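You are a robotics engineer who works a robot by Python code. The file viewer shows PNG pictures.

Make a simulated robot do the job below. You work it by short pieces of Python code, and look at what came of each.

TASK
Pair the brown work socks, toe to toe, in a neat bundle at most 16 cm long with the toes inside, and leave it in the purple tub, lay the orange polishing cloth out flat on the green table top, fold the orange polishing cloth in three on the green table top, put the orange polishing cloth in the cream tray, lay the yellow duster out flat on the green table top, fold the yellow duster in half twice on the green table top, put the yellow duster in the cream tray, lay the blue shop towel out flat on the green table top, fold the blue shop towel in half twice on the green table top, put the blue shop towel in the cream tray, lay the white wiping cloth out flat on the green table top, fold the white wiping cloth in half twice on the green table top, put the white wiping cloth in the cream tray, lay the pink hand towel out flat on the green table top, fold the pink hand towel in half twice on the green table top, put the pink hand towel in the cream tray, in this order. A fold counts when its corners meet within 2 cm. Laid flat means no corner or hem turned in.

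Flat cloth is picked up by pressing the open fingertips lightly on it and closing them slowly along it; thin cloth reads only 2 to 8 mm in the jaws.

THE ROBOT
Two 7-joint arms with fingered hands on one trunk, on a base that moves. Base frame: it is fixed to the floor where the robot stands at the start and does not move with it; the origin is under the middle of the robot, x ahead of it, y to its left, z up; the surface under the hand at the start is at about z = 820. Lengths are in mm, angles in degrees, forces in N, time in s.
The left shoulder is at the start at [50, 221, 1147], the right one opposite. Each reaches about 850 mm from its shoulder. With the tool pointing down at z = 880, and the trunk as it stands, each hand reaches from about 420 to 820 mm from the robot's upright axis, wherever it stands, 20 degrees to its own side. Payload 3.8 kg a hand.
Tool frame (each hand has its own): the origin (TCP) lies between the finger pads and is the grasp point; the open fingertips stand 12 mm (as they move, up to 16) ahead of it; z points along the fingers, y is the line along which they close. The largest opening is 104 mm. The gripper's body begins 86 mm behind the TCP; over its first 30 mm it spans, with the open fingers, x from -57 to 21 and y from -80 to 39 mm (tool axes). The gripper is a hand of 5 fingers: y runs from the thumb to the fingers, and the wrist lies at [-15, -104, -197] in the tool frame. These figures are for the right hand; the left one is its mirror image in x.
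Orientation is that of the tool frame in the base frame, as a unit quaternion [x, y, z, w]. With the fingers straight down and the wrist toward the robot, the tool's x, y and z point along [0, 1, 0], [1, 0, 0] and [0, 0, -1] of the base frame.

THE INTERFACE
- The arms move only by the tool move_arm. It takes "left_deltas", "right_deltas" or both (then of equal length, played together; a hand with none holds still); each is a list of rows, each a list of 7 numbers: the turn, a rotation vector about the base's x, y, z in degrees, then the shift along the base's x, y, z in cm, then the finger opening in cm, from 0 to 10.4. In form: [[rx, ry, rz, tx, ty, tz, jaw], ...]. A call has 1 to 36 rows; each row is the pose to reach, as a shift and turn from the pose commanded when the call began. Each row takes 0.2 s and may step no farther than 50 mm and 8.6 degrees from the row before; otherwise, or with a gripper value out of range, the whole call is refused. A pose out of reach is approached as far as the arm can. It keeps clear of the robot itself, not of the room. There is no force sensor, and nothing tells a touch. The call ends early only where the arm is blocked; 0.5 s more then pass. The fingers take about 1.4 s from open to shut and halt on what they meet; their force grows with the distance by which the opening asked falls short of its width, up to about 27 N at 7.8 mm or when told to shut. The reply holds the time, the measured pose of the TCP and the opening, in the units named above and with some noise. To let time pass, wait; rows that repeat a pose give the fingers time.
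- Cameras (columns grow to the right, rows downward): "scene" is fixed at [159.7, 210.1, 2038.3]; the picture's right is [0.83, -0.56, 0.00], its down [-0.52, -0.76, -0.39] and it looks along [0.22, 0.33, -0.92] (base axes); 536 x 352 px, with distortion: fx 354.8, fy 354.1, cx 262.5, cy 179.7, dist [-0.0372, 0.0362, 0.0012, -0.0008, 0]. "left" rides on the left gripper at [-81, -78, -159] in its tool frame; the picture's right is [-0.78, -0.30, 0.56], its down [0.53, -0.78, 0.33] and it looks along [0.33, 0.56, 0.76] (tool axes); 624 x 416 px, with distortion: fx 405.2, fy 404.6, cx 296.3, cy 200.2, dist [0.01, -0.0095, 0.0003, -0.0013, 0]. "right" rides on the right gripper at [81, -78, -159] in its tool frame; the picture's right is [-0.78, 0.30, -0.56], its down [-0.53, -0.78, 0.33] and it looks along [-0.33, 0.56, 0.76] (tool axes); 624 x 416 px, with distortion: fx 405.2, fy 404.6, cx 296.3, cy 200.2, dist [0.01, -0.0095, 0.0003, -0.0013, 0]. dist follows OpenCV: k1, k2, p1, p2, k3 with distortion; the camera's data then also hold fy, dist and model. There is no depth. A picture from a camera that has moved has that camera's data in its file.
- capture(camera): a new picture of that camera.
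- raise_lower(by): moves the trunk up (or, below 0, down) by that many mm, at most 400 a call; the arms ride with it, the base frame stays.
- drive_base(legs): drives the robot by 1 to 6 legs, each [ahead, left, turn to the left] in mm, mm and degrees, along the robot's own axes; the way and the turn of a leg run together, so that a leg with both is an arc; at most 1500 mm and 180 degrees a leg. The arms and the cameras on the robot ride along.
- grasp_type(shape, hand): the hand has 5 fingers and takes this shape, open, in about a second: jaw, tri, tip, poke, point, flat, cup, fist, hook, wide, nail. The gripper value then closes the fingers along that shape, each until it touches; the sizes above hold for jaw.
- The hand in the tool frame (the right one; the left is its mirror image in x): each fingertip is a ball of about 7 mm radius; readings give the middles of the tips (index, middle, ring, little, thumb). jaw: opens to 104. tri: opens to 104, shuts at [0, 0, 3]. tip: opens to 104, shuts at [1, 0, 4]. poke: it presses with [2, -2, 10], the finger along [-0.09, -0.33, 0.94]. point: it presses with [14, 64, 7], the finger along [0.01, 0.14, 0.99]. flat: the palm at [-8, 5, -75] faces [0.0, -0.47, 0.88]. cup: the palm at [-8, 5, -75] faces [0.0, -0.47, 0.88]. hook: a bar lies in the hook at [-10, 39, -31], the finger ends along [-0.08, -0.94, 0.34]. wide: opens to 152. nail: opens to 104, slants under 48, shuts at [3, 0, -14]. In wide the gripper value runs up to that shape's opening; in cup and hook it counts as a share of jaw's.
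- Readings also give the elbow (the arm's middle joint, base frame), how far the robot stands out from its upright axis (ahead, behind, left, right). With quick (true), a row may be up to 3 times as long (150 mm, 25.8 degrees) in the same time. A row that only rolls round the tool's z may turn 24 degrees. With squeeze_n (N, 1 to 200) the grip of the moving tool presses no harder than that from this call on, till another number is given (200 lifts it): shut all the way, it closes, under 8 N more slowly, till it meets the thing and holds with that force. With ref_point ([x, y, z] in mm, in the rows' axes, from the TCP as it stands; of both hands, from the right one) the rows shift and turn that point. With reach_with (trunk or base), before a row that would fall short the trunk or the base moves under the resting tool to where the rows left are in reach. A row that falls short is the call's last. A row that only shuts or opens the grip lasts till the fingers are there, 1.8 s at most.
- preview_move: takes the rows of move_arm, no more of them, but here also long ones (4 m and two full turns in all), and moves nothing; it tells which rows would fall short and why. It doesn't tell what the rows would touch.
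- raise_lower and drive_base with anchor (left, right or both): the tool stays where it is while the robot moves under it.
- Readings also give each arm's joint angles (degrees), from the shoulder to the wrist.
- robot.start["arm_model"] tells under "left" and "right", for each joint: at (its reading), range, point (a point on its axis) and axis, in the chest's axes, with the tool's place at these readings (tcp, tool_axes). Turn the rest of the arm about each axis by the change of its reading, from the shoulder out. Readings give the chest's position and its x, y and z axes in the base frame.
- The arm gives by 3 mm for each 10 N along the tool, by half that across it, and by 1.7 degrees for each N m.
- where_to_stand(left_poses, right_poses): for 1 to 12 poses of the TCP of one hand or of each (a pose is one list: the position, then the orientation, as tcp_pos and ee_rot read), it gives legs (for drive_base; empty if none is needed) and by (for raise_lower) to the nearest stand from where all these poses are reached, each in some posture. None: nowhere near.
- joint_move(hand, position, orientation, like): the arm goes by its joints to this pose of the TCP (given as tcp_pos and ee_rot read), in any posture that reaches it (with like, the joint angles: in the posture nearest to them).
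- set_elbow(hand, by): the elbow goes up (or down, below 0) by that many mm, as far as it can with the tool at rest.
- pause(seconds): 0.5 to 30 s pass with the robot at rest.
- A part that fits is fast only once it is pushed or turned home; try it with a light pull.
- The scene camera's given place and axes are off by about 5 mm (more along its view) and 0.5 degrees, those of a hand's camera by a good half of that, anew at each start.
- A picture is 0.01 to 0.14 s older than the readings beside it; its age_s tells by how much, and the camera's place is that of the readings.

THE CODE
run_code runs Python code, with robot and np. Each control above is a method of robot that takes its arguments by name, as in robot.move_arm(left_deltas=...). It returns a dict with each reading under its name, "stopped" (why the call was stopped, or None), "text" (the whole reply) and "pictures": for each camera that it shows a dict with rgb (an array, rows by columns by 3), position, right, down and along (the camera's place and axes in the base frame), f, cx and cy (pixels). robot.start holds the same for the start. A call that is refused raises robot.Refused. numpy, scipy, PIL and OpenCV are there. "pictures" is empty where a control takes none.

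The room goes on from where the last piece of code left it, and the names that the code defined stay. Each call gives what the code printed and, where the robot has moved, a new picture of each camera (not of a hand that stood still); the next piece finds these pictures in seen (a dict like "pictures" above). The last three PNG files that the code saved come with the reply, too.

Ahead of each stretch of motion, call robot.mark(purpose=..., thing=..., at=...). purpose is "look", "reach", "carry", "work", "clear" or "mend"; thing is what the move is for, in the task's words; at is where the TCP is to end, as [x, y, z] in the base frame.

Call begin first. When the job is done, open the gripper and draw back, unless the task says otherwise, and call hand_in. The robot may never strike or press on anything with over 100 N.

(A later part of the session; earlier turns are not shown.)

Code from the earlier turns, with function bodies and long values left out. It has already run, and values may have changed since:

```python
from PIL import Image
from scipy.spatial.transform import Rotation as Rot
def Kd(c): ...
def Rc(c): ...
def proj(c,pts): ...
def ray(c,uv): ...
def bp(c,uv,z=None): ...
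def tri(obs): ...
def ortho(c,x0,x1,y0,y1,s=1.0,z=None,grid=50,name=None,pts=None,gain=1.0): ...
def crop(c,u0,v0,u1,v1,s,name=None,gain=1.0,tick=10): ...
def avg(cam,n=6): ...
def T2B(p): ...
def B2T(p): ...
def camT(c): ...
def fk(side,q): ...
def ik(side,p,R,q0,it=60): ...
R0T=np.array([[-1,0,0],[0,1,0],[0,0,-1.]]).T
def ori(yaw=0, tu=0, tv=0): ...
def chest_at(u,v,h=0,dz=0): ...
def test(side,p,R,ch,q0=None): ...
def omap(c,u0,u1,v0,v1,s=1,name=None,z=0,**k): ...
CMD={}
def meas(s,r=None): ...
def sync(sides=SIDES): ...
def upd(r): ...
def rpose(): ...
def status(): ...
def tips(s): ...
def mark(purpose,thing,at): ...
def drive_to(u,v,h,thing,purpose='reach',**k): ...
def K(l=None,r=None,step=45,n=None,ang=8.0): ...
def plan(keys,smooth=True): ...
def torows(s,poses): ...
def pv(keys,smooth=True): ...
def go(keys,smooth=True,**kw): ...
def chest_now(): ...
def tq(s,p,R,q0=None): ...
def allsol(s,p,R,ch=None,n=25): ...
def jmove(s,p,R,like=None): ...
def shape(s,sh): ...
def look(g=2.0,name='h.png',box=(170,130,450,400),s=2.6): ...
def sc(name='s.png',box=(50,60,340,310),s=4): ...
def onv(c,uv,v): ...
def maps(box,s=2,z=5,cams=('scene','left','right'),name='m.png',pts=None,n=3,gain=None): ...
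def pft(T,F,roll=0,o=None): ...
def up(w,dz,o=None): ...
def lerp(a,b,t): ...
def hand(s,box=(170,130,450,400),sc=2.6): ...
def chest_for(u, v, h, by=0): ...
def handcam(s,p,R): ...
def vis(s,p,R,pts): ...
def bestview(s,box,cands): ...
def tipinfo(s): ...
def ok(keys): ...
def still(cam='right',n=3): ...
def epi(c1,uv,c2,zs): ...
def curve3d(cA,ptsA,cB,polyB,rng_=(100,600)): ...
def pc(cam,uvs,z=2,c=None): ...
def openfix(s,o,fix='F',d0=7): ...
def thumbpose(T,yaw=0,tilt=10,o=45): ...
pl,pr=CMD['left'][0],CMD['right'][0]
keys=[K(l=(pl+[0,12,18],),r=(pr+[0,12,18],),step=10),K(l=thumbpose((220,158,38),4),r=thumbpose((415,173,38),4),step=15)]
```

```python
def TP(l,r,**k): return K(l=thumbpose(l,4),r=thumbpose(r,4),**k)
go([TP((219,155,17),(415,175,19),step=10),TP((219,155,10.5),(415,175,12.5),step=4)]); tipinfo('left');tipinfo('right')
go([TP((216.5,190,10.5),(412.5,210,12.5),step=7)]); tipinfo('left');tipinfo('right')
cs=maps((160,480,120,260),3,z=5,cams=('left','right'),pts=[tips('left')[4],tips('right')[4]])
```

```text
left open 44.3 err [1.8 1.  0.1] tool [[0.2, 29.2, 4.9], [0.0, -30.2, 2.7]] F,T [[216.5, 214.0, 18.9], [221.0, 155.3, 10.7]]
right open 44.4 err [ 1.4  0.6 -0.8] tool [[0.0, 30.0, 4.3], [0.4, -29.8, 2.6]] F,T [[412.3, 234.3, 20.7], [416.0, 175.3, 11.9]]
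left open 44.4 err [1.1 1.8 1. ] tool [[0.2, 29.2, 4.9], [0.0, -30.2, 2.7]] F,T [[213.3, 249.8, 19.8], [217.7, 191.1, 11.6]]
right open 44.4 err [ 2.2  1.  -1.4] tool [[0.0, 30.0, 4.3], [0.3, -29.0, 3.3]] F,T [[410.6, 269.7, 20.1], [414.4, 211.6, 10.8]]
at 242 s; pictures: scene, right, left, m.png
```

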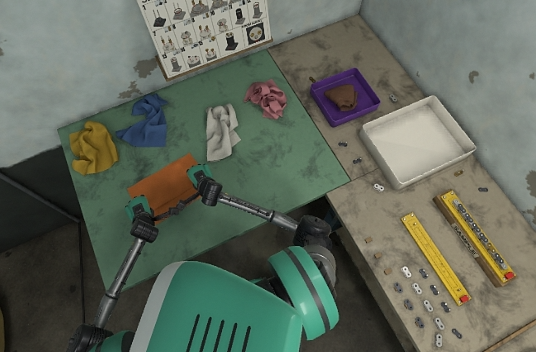

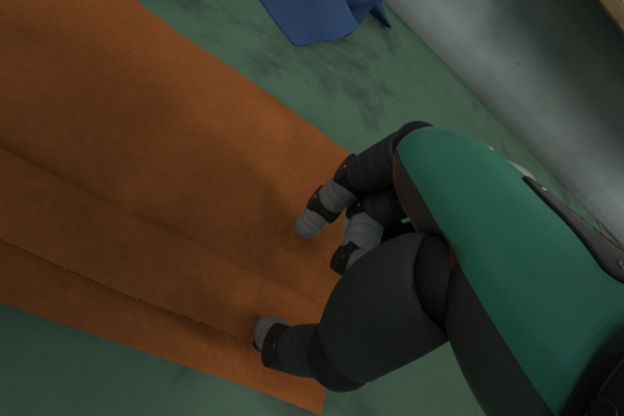

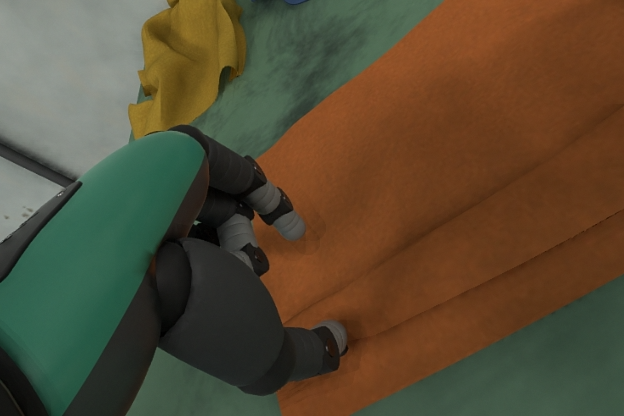

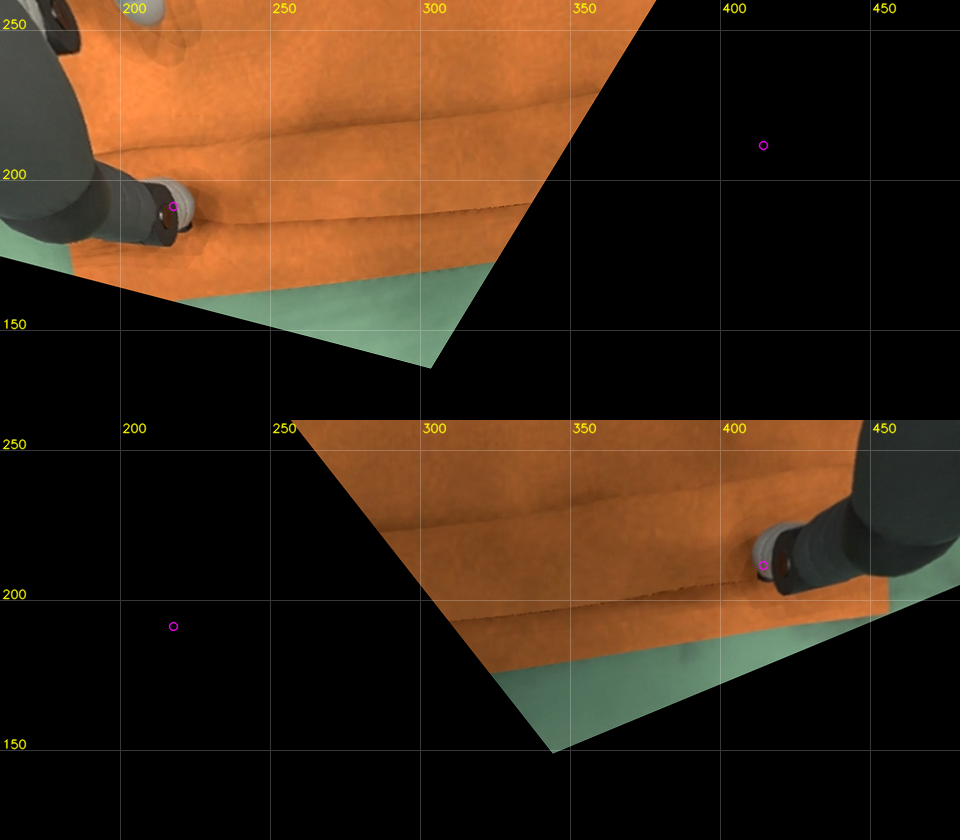

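```python
dl=np.array([-.11,.994,0]);
TLp=np.array((219,169,8.0));TRp=np.array((414,195.5,10.2))
def stroke(T,d,dz): return pft(T,T+dl*d+[0,0,dz])
wl=stroke(TLp,20,1.2);wr=stroke(TRp,19,1.2)
pl,pr=CMD['left'][0],CMD['right'][0]
go([K(l=(pl+[0,-3,16],),r=(pr+[0,-3,16],),step=8),K(l=up(wl,16),r=up(wr,16),n=5),K(l=up(wl,6),r=up(wr,6),n=3),K(l=wl,r=wr,n=2)],squeeze_n=200); tipinfo('left');tipinfo('right'); look(name='h0.png',box=(170,150,450,400))
go([K(l=stroke(TLp,d,1.2),r=stroke(TRp,d,1.2)) for d in (25,31,37,43,49,55)]); tipinfo('left');tipinfo('right')
cs=maps((160,480,140,290),3,z=5,cams=('left','right'))
```

```text
left open 6.3 err [1.5 0.  0.7] tool [[-0.8, 9.9, 3.8], [-0.3, -11.4, 3.2]] F,T [[219.2, 188.9, 10.0], [220.9, 167.7, 8.6]]
right open 4.5 err [ 1.2  0.6 -0.8] tool [[0.1, 10.7, 4.5], [-0.4, -10.4, 3.2]] F,T [[412.9, 216.2, 10.1], [415.6, 195.2, 9.4]]
left open 46.1 err [1.  1.6 1.3] tool [[0.4, 28.2, 3.8], [-0.5, -33.9, 2.2]] F,T [[213.6, 225.9, 11.1], [221.1, 164.3, 9.7]]
right open 46.1 err [ 2.2  0.4 -1.5] tool [[-0.2, 28.0, 4.3], [0.5, -33.9, 2.7]] F,T [[410.3, 251.1, 9.9], [416.4, 189.5, 8.6]]
at 248 s; pictures: scene, right, left, h0.png, m.png
```

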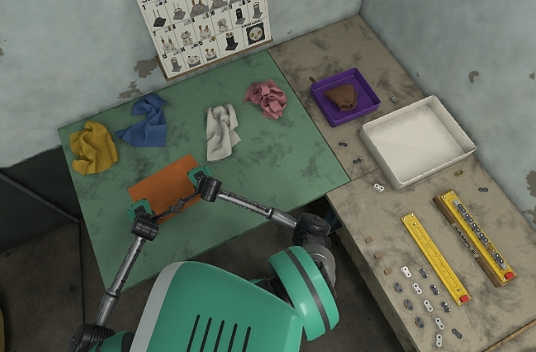

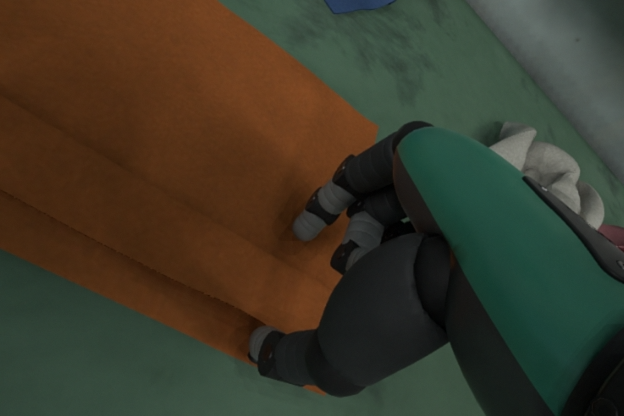

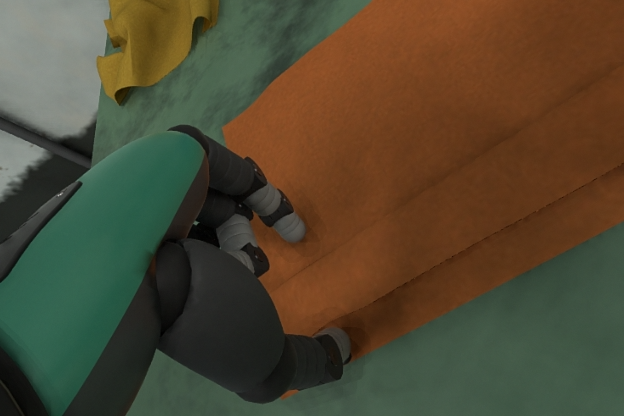

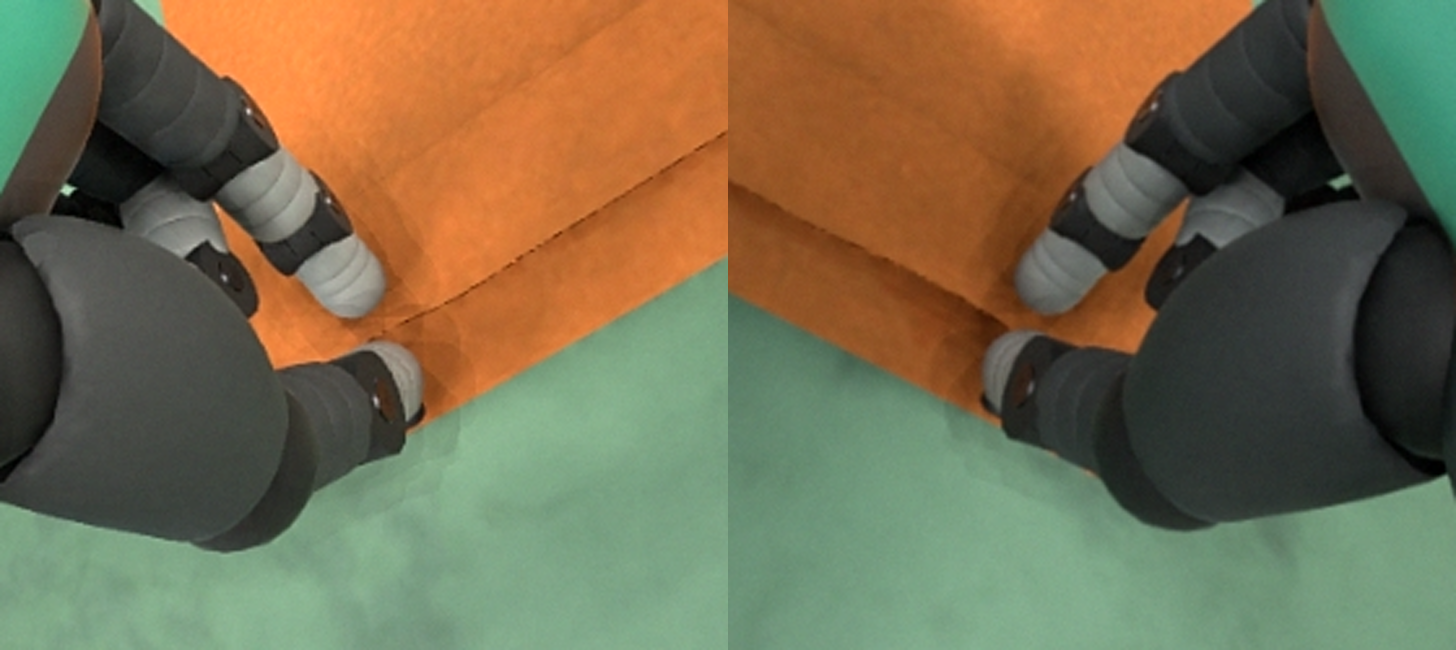

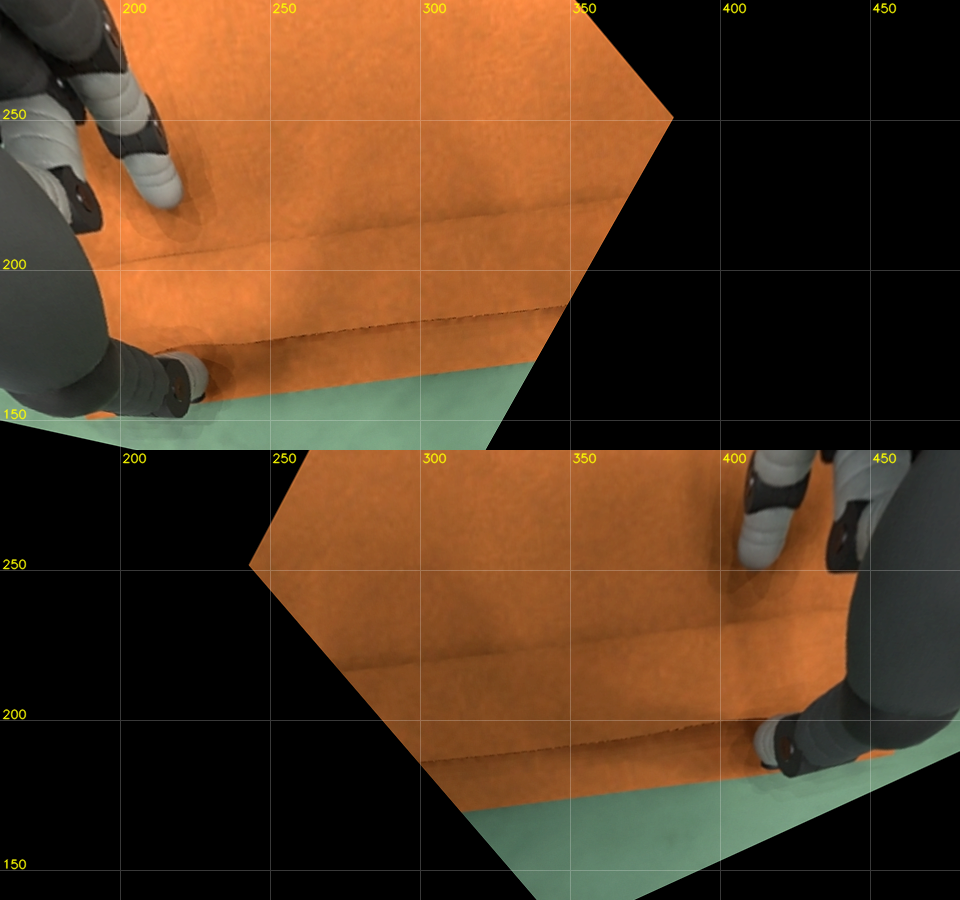

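```python
def hR(yaw,tilt,roll=0):
    # yaw about z, tilt about the tool's x (fingers forward > 0), roll about the closing axis
    return Rot.from_euler('z',yaw,degrees=True).as_matrix()@Rot.from_euler('x',tilt,degrees=True).as_matrix()@Rot.from_euler('y',-roll,degrees=True).as_matrix()@R0T
def atF(F,R,o,oc=None): return (np.array(F,float)-R@np.array([0,max(o,2)/2+7,4.0]),R,o if oc is None else oc)
def atT(T,R,o,oc=None): return (np.array(T,float)-R@np.array([0,-(max(o,2)/2+7),2.9]),R,o if oc is None else oc)
def atP(Pn,R,o=0): return (np.array(Pn,float)-R@np.array([0,0,3.4]),R,o)
mark('mend','orange polishing cloth',(450,180,35))
pl,pr=CMD['left'][0],CMD['right'][0]
keys=[K(l=(pl+[0,0,15],),r=(pr+[0,0,15],),step=8),K(l=atF((196,168,38),hR(-30,-8),30),r=atF((446,202,38),hR(30,-8),30),step=15)]
if ok(keys):
    go(keys); cs=maps((160,480,130,280),3,z=3,cams=('left','right'),pts=[tips('left')[0],tips('right')[0]])
def FF(l,r,t,o=30,yaw=30,oc=None,**k): return K(l=atF(l,hR(-yaw,t),o,oc),r=atF(r,hR(yaw,t),o,oc),**k)
print(ok([FF((190,165,9),(434,200,9),-8),FF((190,30,9),(434,30,9),-8),FF((190,0,9),(434,0,9),20),FF((190,0,9),(434,0,9),50),FF((190,84,100),(434,84,100),15,o=0),FF((190,165,20),(434,165,20),-35,o=0)]))
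```

```text
True
at 250 s; pictures: scene, right, left, m.png
```

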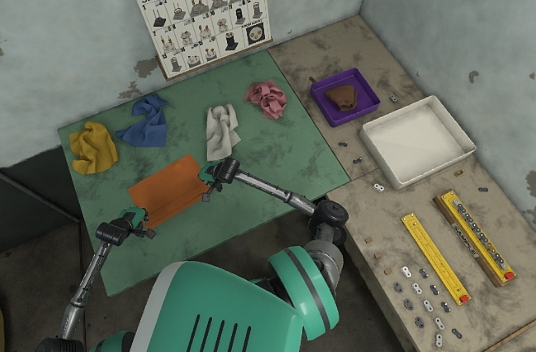

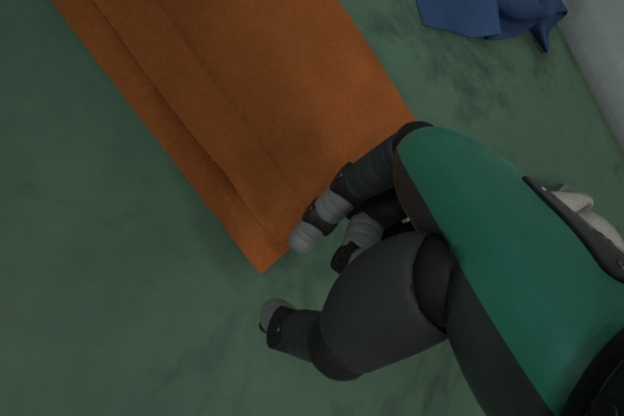

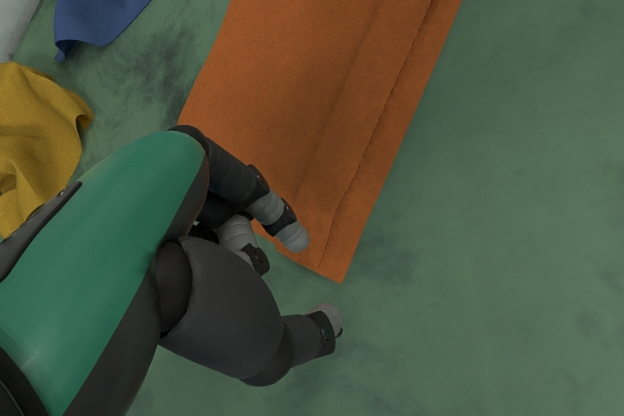

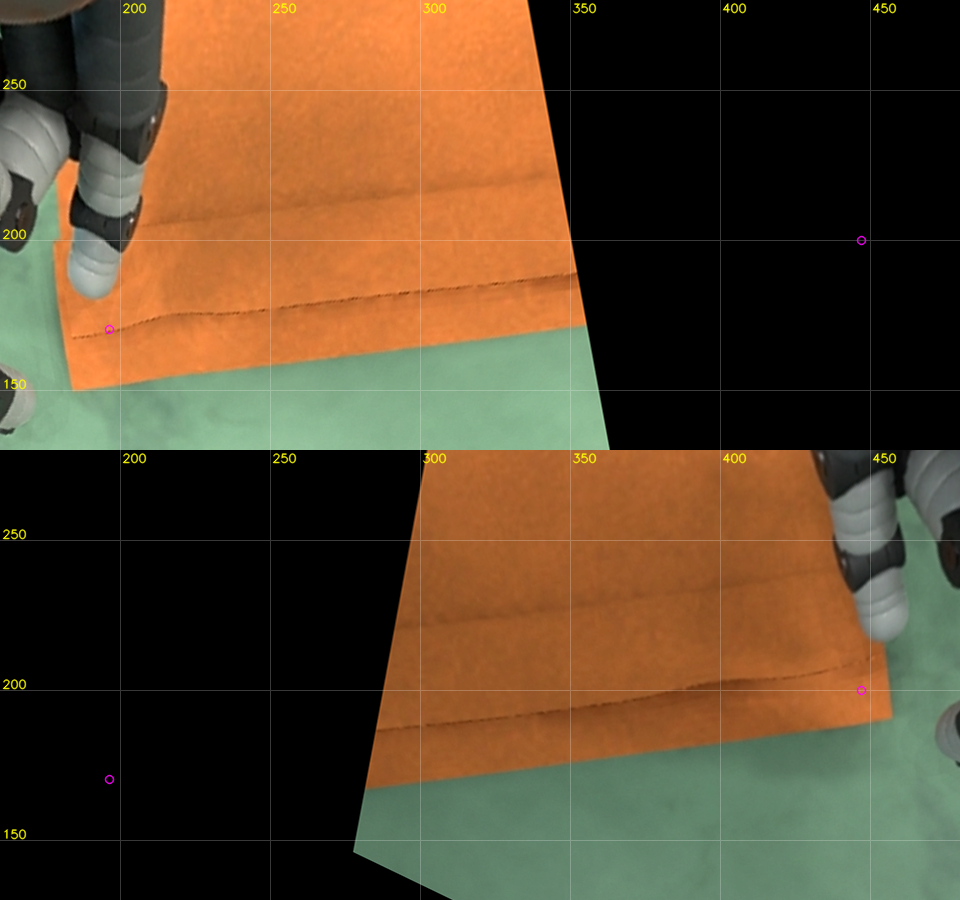

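```python
def off(s): return meas(s)[0]-CMD[s][0]
ol,orr=off('left'),off('right'); print(ol,orr)
Fl=np.array((196,164,8.6))-ol;Fr=np.array((441.4,200.3,8.6))-orr
mark('mend','orange polishing cloth',(445,0,12))
go([FF(Fl+[0,0,8],Fr+[0,0,8],-8,step=10),FF(Fl,Fr,-8,step=4)]); tipinfo('left');tipinfo('right')
Fl2=np.array((192,26,8.6))-ol;Fr2=np.array((440,26,8.6))-orr
go([FF(Fl2,Fr2,-8,step=16)]); tipinfo('left');tipinfo('right')
cs=maps((160,480,-40,120),3,z=1,cams=('left','right'),pts=[tips('left')[0],tips('right')[0]])
```

```text
[1.17098617 1.88462081 1.1771195 ] [ 0.58475004  0.05049307 -2.3228805 ]
left open 29.4 err [ 1.4  0.4 -0. ] tool [[0.6, 22.0, 4.6], [0.3, -23.1, 3.0]] F,T [[195.7, 162.8, 6.8], [173.8, 124.1, 14.6]]
right open 29.3 err [ 2.2  0.5 -1.7] tool [[-0.1, 22.6, 4.2], [-0.7, -23.5, 3.9]] F,T [[442.8, 201.3, 9.0], [466.1, 162.0, 15.5]]
left open 32.3 err [0.2 1.4 0.9] tool [[0.4, 21.0, 2.6], [0.3, -23.1, 3.0]] F,T [[190.3, 25.0, 9.8], [168.5, -12.9, 15.5]]
right open 28.3 err [ 1.9  1.  -2.8] tool [[-0.1, 22.6, 4.2], [-0.7, -23.5, 3.9]] F,T [[441.1, 27.5, 7.8], [464.4, -11.7, 14.5]]
at 254 s; pictures: scene, right, left, m.png
```

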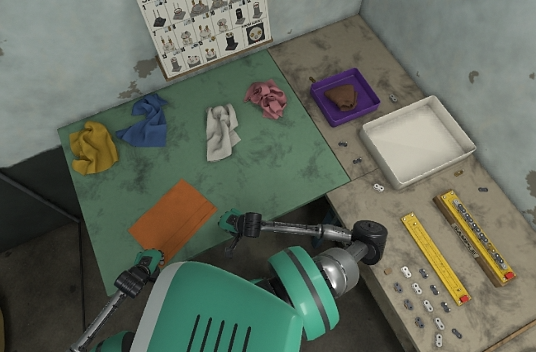

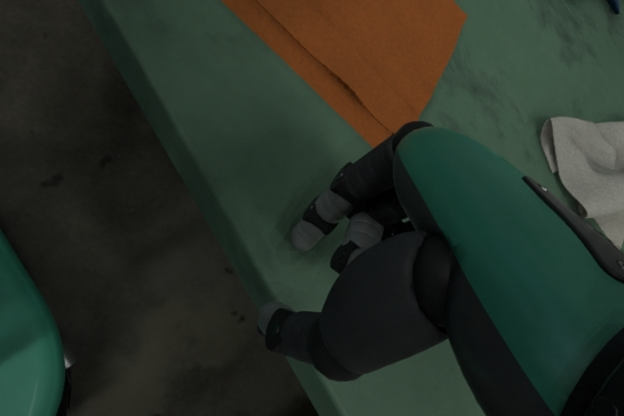

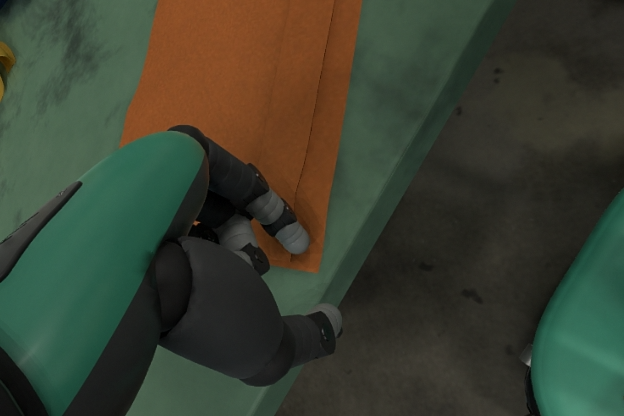

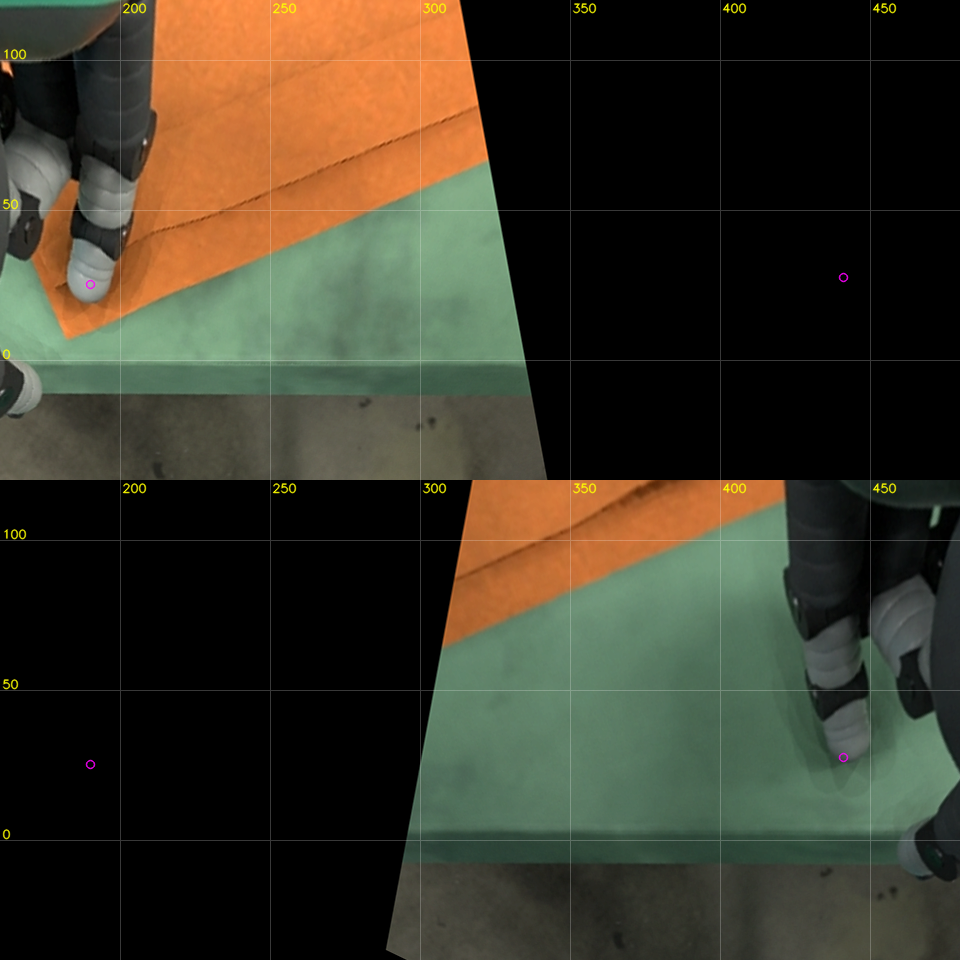

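```python
mark('mend','orange polishing cloth',(430,110,20))
go([K(r=atF((438,45,28),hR(30,-8),30),step=12),K(r=atF((424,122,28),hR(30,-8),30),step=25)])
cs=maps((300,480,40,200),4,z=2,cams=('right',),pts=[tips('right')[0]])
```

```text
at 256 s; pictures: scene, right, left, m.png
```

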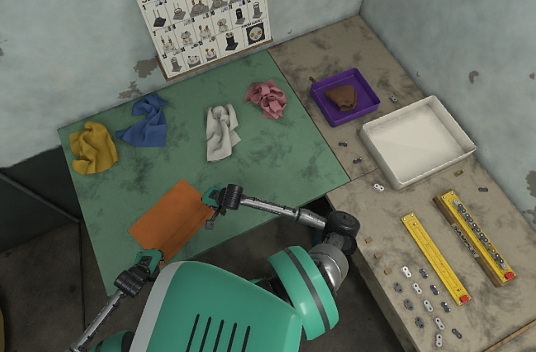

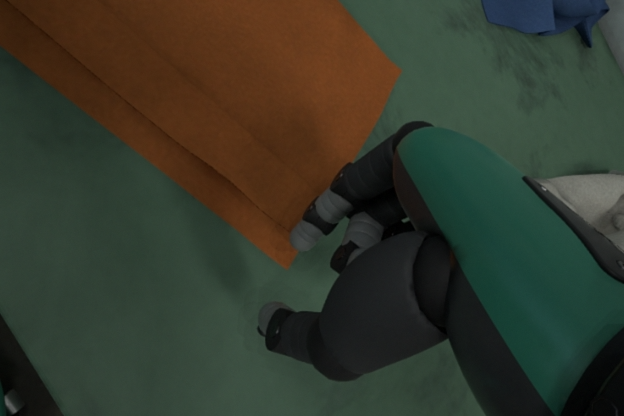

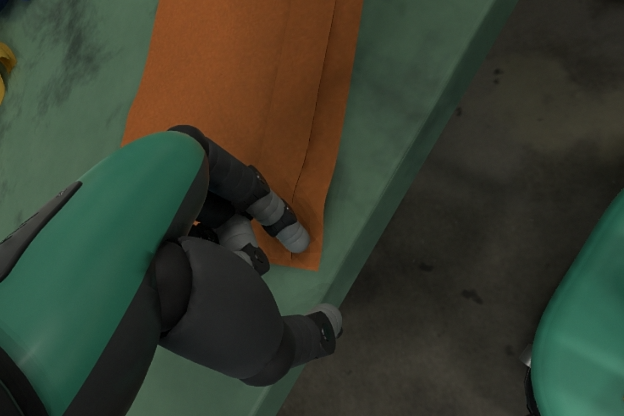

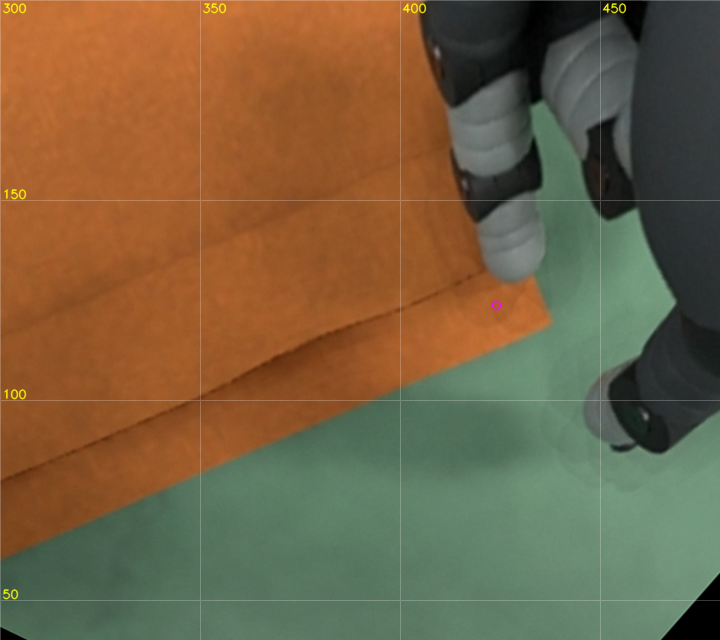

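```python
Rr=hR(30,-8)
go([K(r=atF((417.5,124.5,14),Rr,30),step=10),K(r=atF((417.5,124.5,6.8),Rr,30),step=4)]); tipinfo('right')
c0=np.array([190,25.]);a0=np.arctan2(124.5-25,417.5-190)
go([K(r=atF(np.r_[c0+248.3*np.array([np.cos(a),np.sin(a)]),6.8],Rr,30),n=1) for a in np.linspace(a0,0,9)[1:]]); tipinfo('right')
cs=maps((160,480,-40,120),3,z=1,cams=('left','right'),pts=[tips('left')[0],tips('right')[0]])
```

```text
right open 29.9 err [0.4 2.  1.5] tool [[0.2, 20.2, 3.2], [-0.7, -23.5, 3.9]] F,T [[418.6, 125.1, 9.6], [441.0, 87.8, 14.4]]
right open 30.5 err [1.9 1.6 1.6] tool [[-0.4, 21.3, 4.0], [-0.7, -23.5, 3.9]] F,T [[440.8, 26.3, 8.9], [463.3, -12.0, 14.4]]
at 259 s; pictures: scene, right, m.png
```

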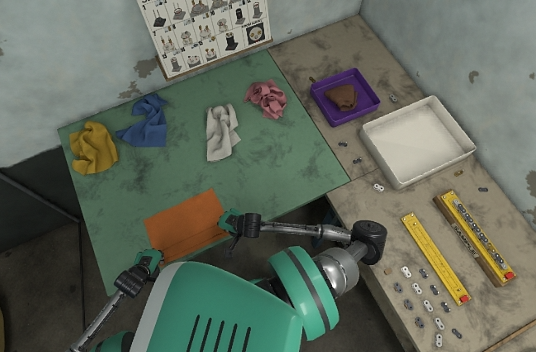

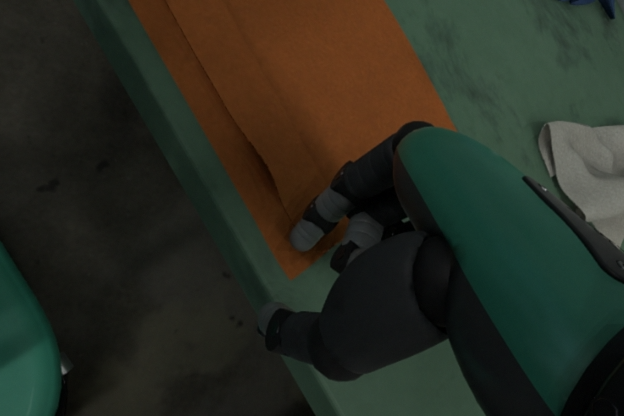

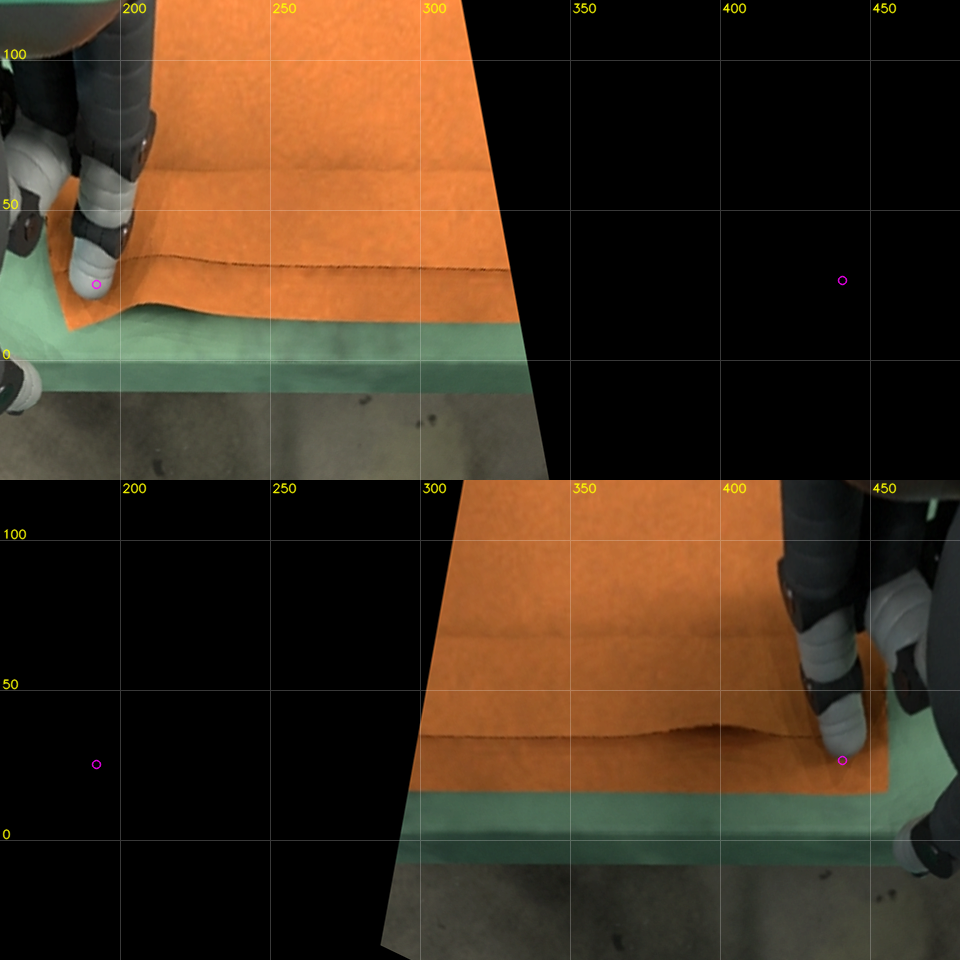

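```python
zl=CMD['left'][0][2]
Fl=np.array((190.5,-4.5,6.0));Fr=np.array((439,-2.5,6.3))
mark('reach','orange polishing cloth',(440,-7,3))
keys=[FF(Fl,Fr,-8,step=8),FF(Fl+[0,0,8],Fr+[0,0,8],-8,step=5),K(l=atP((190,-9,4),hR(-30,50),30),r=atP((440,-6,4),hR(30,50),30))]
if ok(keys):
    go(keys); tipinfo('left');tipinfo('right'); look()
```

```text
left open 31.8 err [ 1.1 -0.7  1.2] tool [[-0.3, 22.5, 4.2], [0.3, -23.1, 3.0]] F,T [[198.9, 3.3, 21.9], [183.3, -22.8, -12.2]]
right open 31.2 err [ 1.6  0.3 -2.3] tool [[-0.2, 22.4, 3.5], [-0.7, -23.5, 3.9]] F,T [[434.6, 6.9, 18.8], [449.6, -18.1, -16.6]]
at 263 s; pictures: scene, right, left, h.png
```

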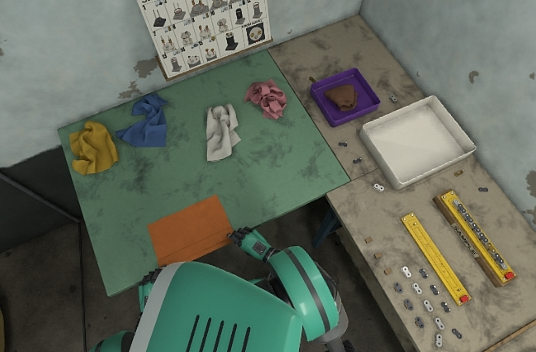

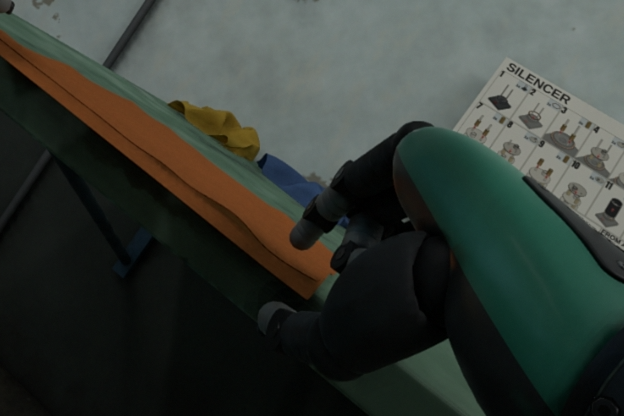

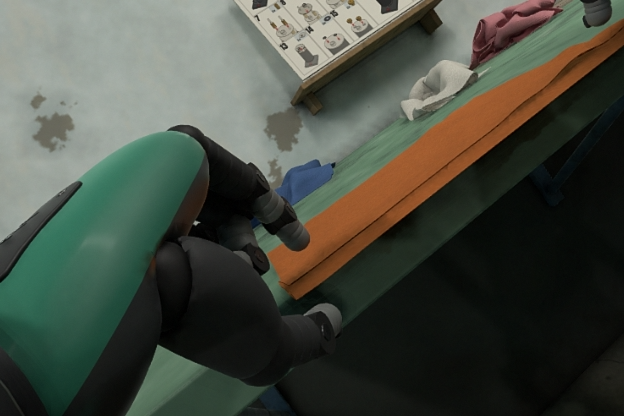

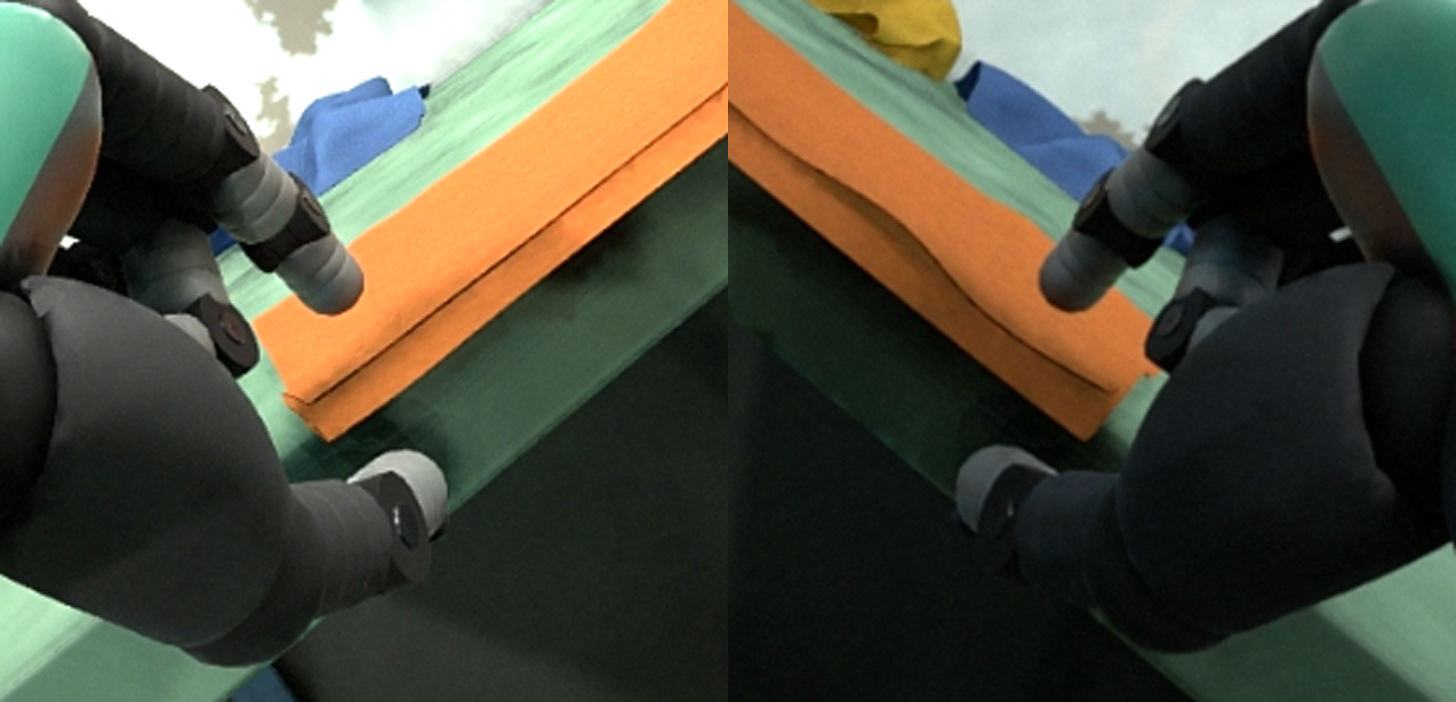

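```python
for z in (2,-1,-4): print(z,pc('left',[(297,299)],z),pc('right',[(309,299)],z))
go([K(l=atP((192,-8,3.5),hR(-30,50),0),r=atP((438.5,-6,5.5),hR(30,50),0),n=6),K(l=(None,),r=(None,),n=2)],squeeze_n=8); tipinfo('left');tipinfo('right'); look()
```

```text
2 [[180.3 -24.5]] [[457.1 -13.7]]
-1 [[180.7 -13.3]] [[456.9  -1.4]]
-4 [[181.2  -2. ]] [[456.7  11. ]]
left open 5.2 err [1.7 0.1 2.1] tool [[-2.2, 6.9, 2.7], [-0.6, -8.5, 2.2]] F,T [[197.5, -5.6, 11.3], [191.0, -13.7, -0.1]]
right open 0.0 err [ 2.3 -0.5 -0.9] tool [[2.2, 5.3, 5.2], [-0.2, -8.6, 4.4]] F,T [[436.5, -3.5, 7.5], [443.4, -10.6, -2.6]]
at 267 s; pictures: scene, right, left, h.png
```

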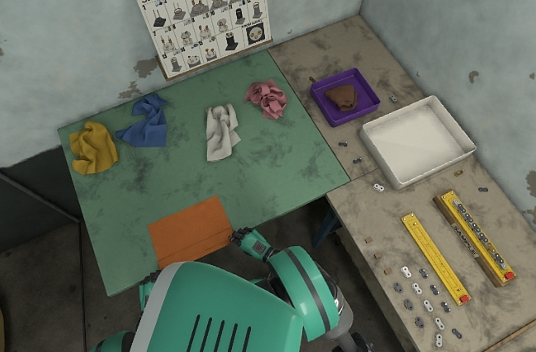

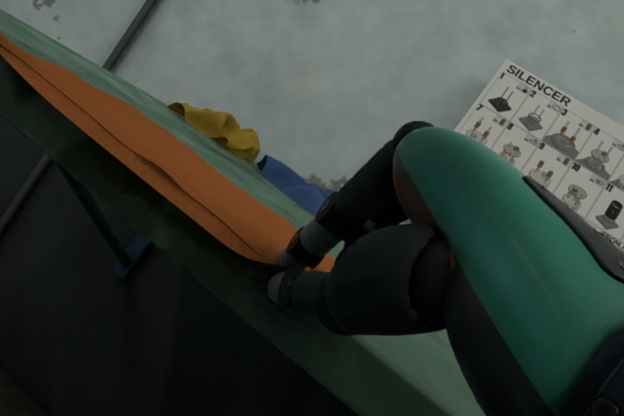

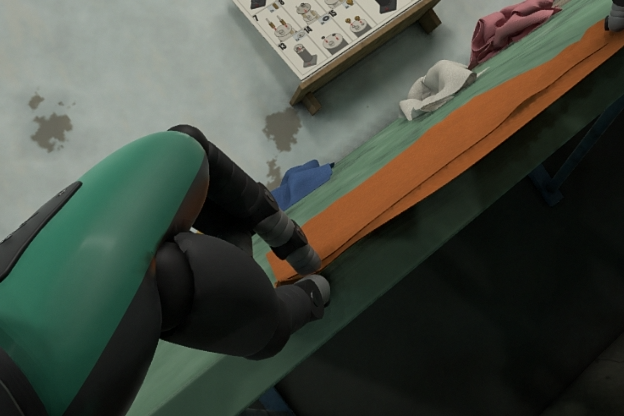

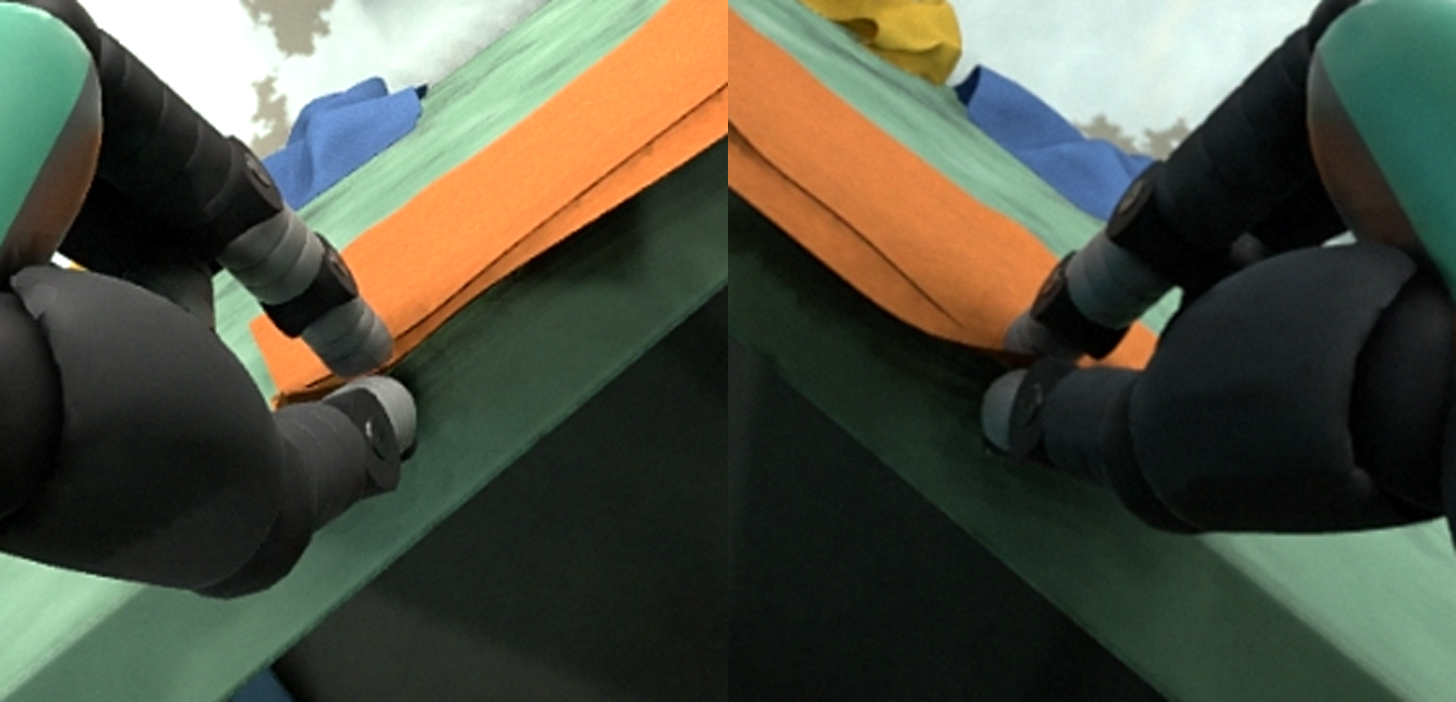

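```python
def PP(l,r,t,yaw=30,o=0,roll=0,**k): return K(l=atP(l,hR(-yaw,t,roll),o),r=atP(r,hR(yaw,t,-roll),o),**k)
mark('work','orange polishing cloth',(438,84,108))
keys=[PP((192,-7,22),(438.5,-5,24),46,step=8),PP((192,25,70),(438.5,27,72),32,step=16),PP((192,86,104),(438.5,88,106),12,step=18)]
if ok(keys):
    go(keys); tipinfo('left');tipinfo('right'); sc(box=(120,160,270,290),s=7)
```

```text
left open 5.1 err [1.3 1.9 2.3] tool [[-2.2, 6.9, 2.7], [-0.6, -8.5, 2.2]] F,T [[198.5, 92.5, 108.4], [189.6, 80.2, 105.7]]
right open 0.0 err [ 1.5 -1.1 -2.5] tool [[2.2, 5.3, 5.2], [-0.2, -8.6, 4.4]] F,T [[435.3, 90.6, 102.8], [444.3, 79.9, 100.7]]
at 271 s; pictures: scene, right, left, s.png
```

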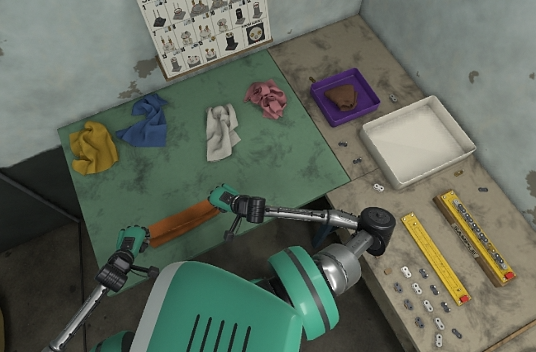

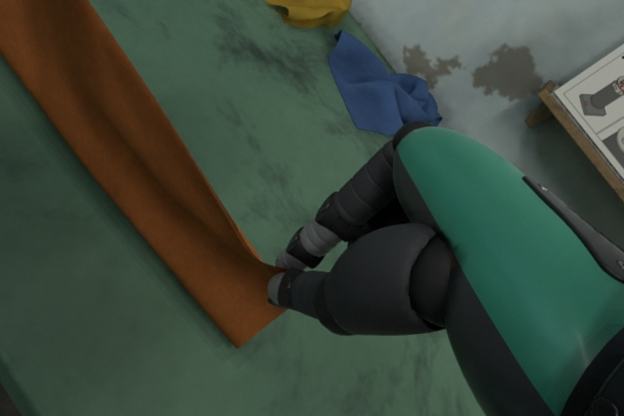

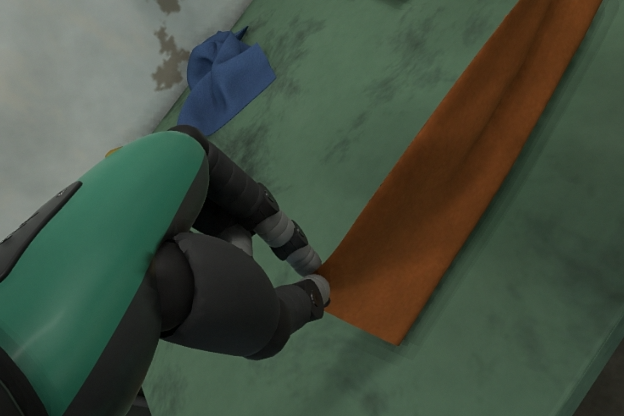

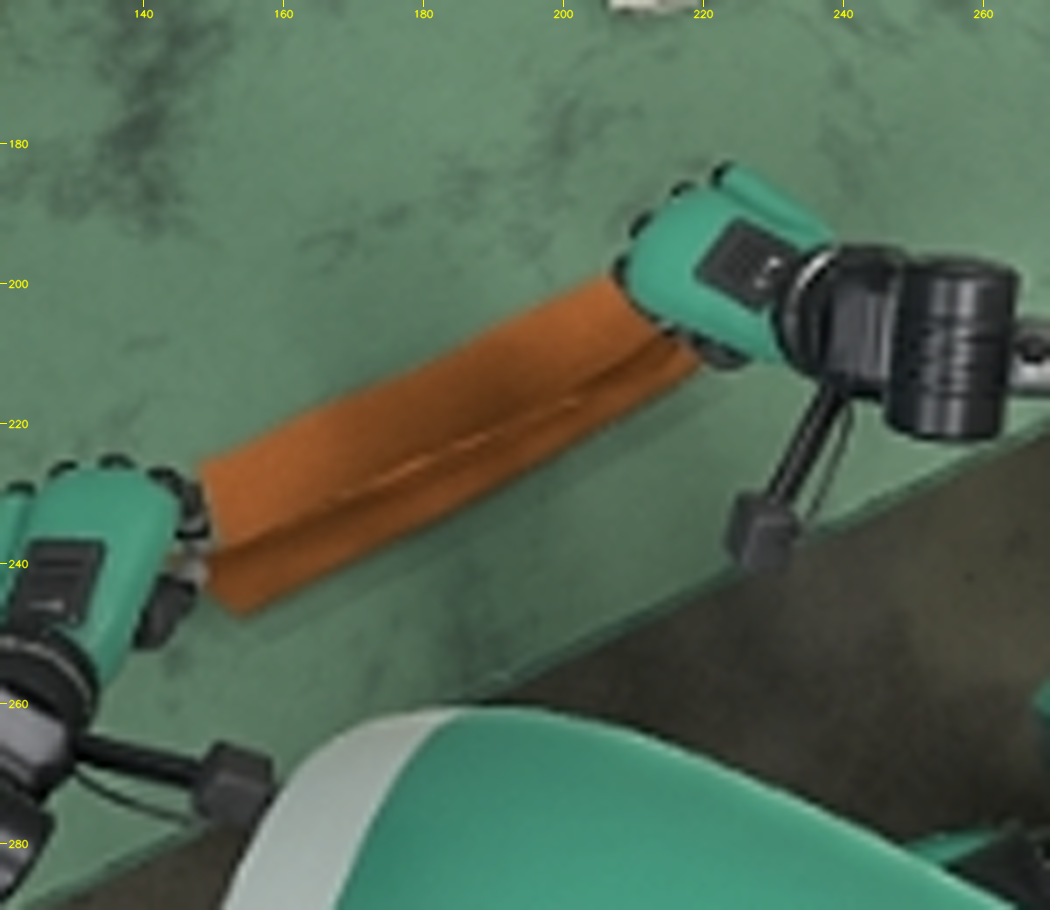

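```python
keys=[PP((192,92,104),(438.5,94,107),-42,yaw=5)]
if ok(keys):
    go(keys); tipinfo('left');tipinfo('right')
    a=crop(avg('left',3),260,60,624,416,2.2,gain=2,tick=20);b=crop(avg('right',3),0,60,364,416,2.2,gain=2.2,tick=20); Image.fromarray(np.hstack([a,b])).save('h.png')
```

```text
left open 5.1 err [1.5 1.7 0.4] tool [[-2.2, 6.9, 2.7], [-0.6, -8.5, 2.2]] F,T [[196.2, 99.0, 100.3], [193.6, 88.2, 111.0]]
right open 0.0 err [ 2.4  1.1 -3.7] tool [[2.2, 5.3, 5.2], [0.2, -7.6, 3.8]] F,T [[438.5, 97.7, 98.4], [441.2, 89.2, 108.1]]
at 275 s; pictures: scene, right, left, h.png
```

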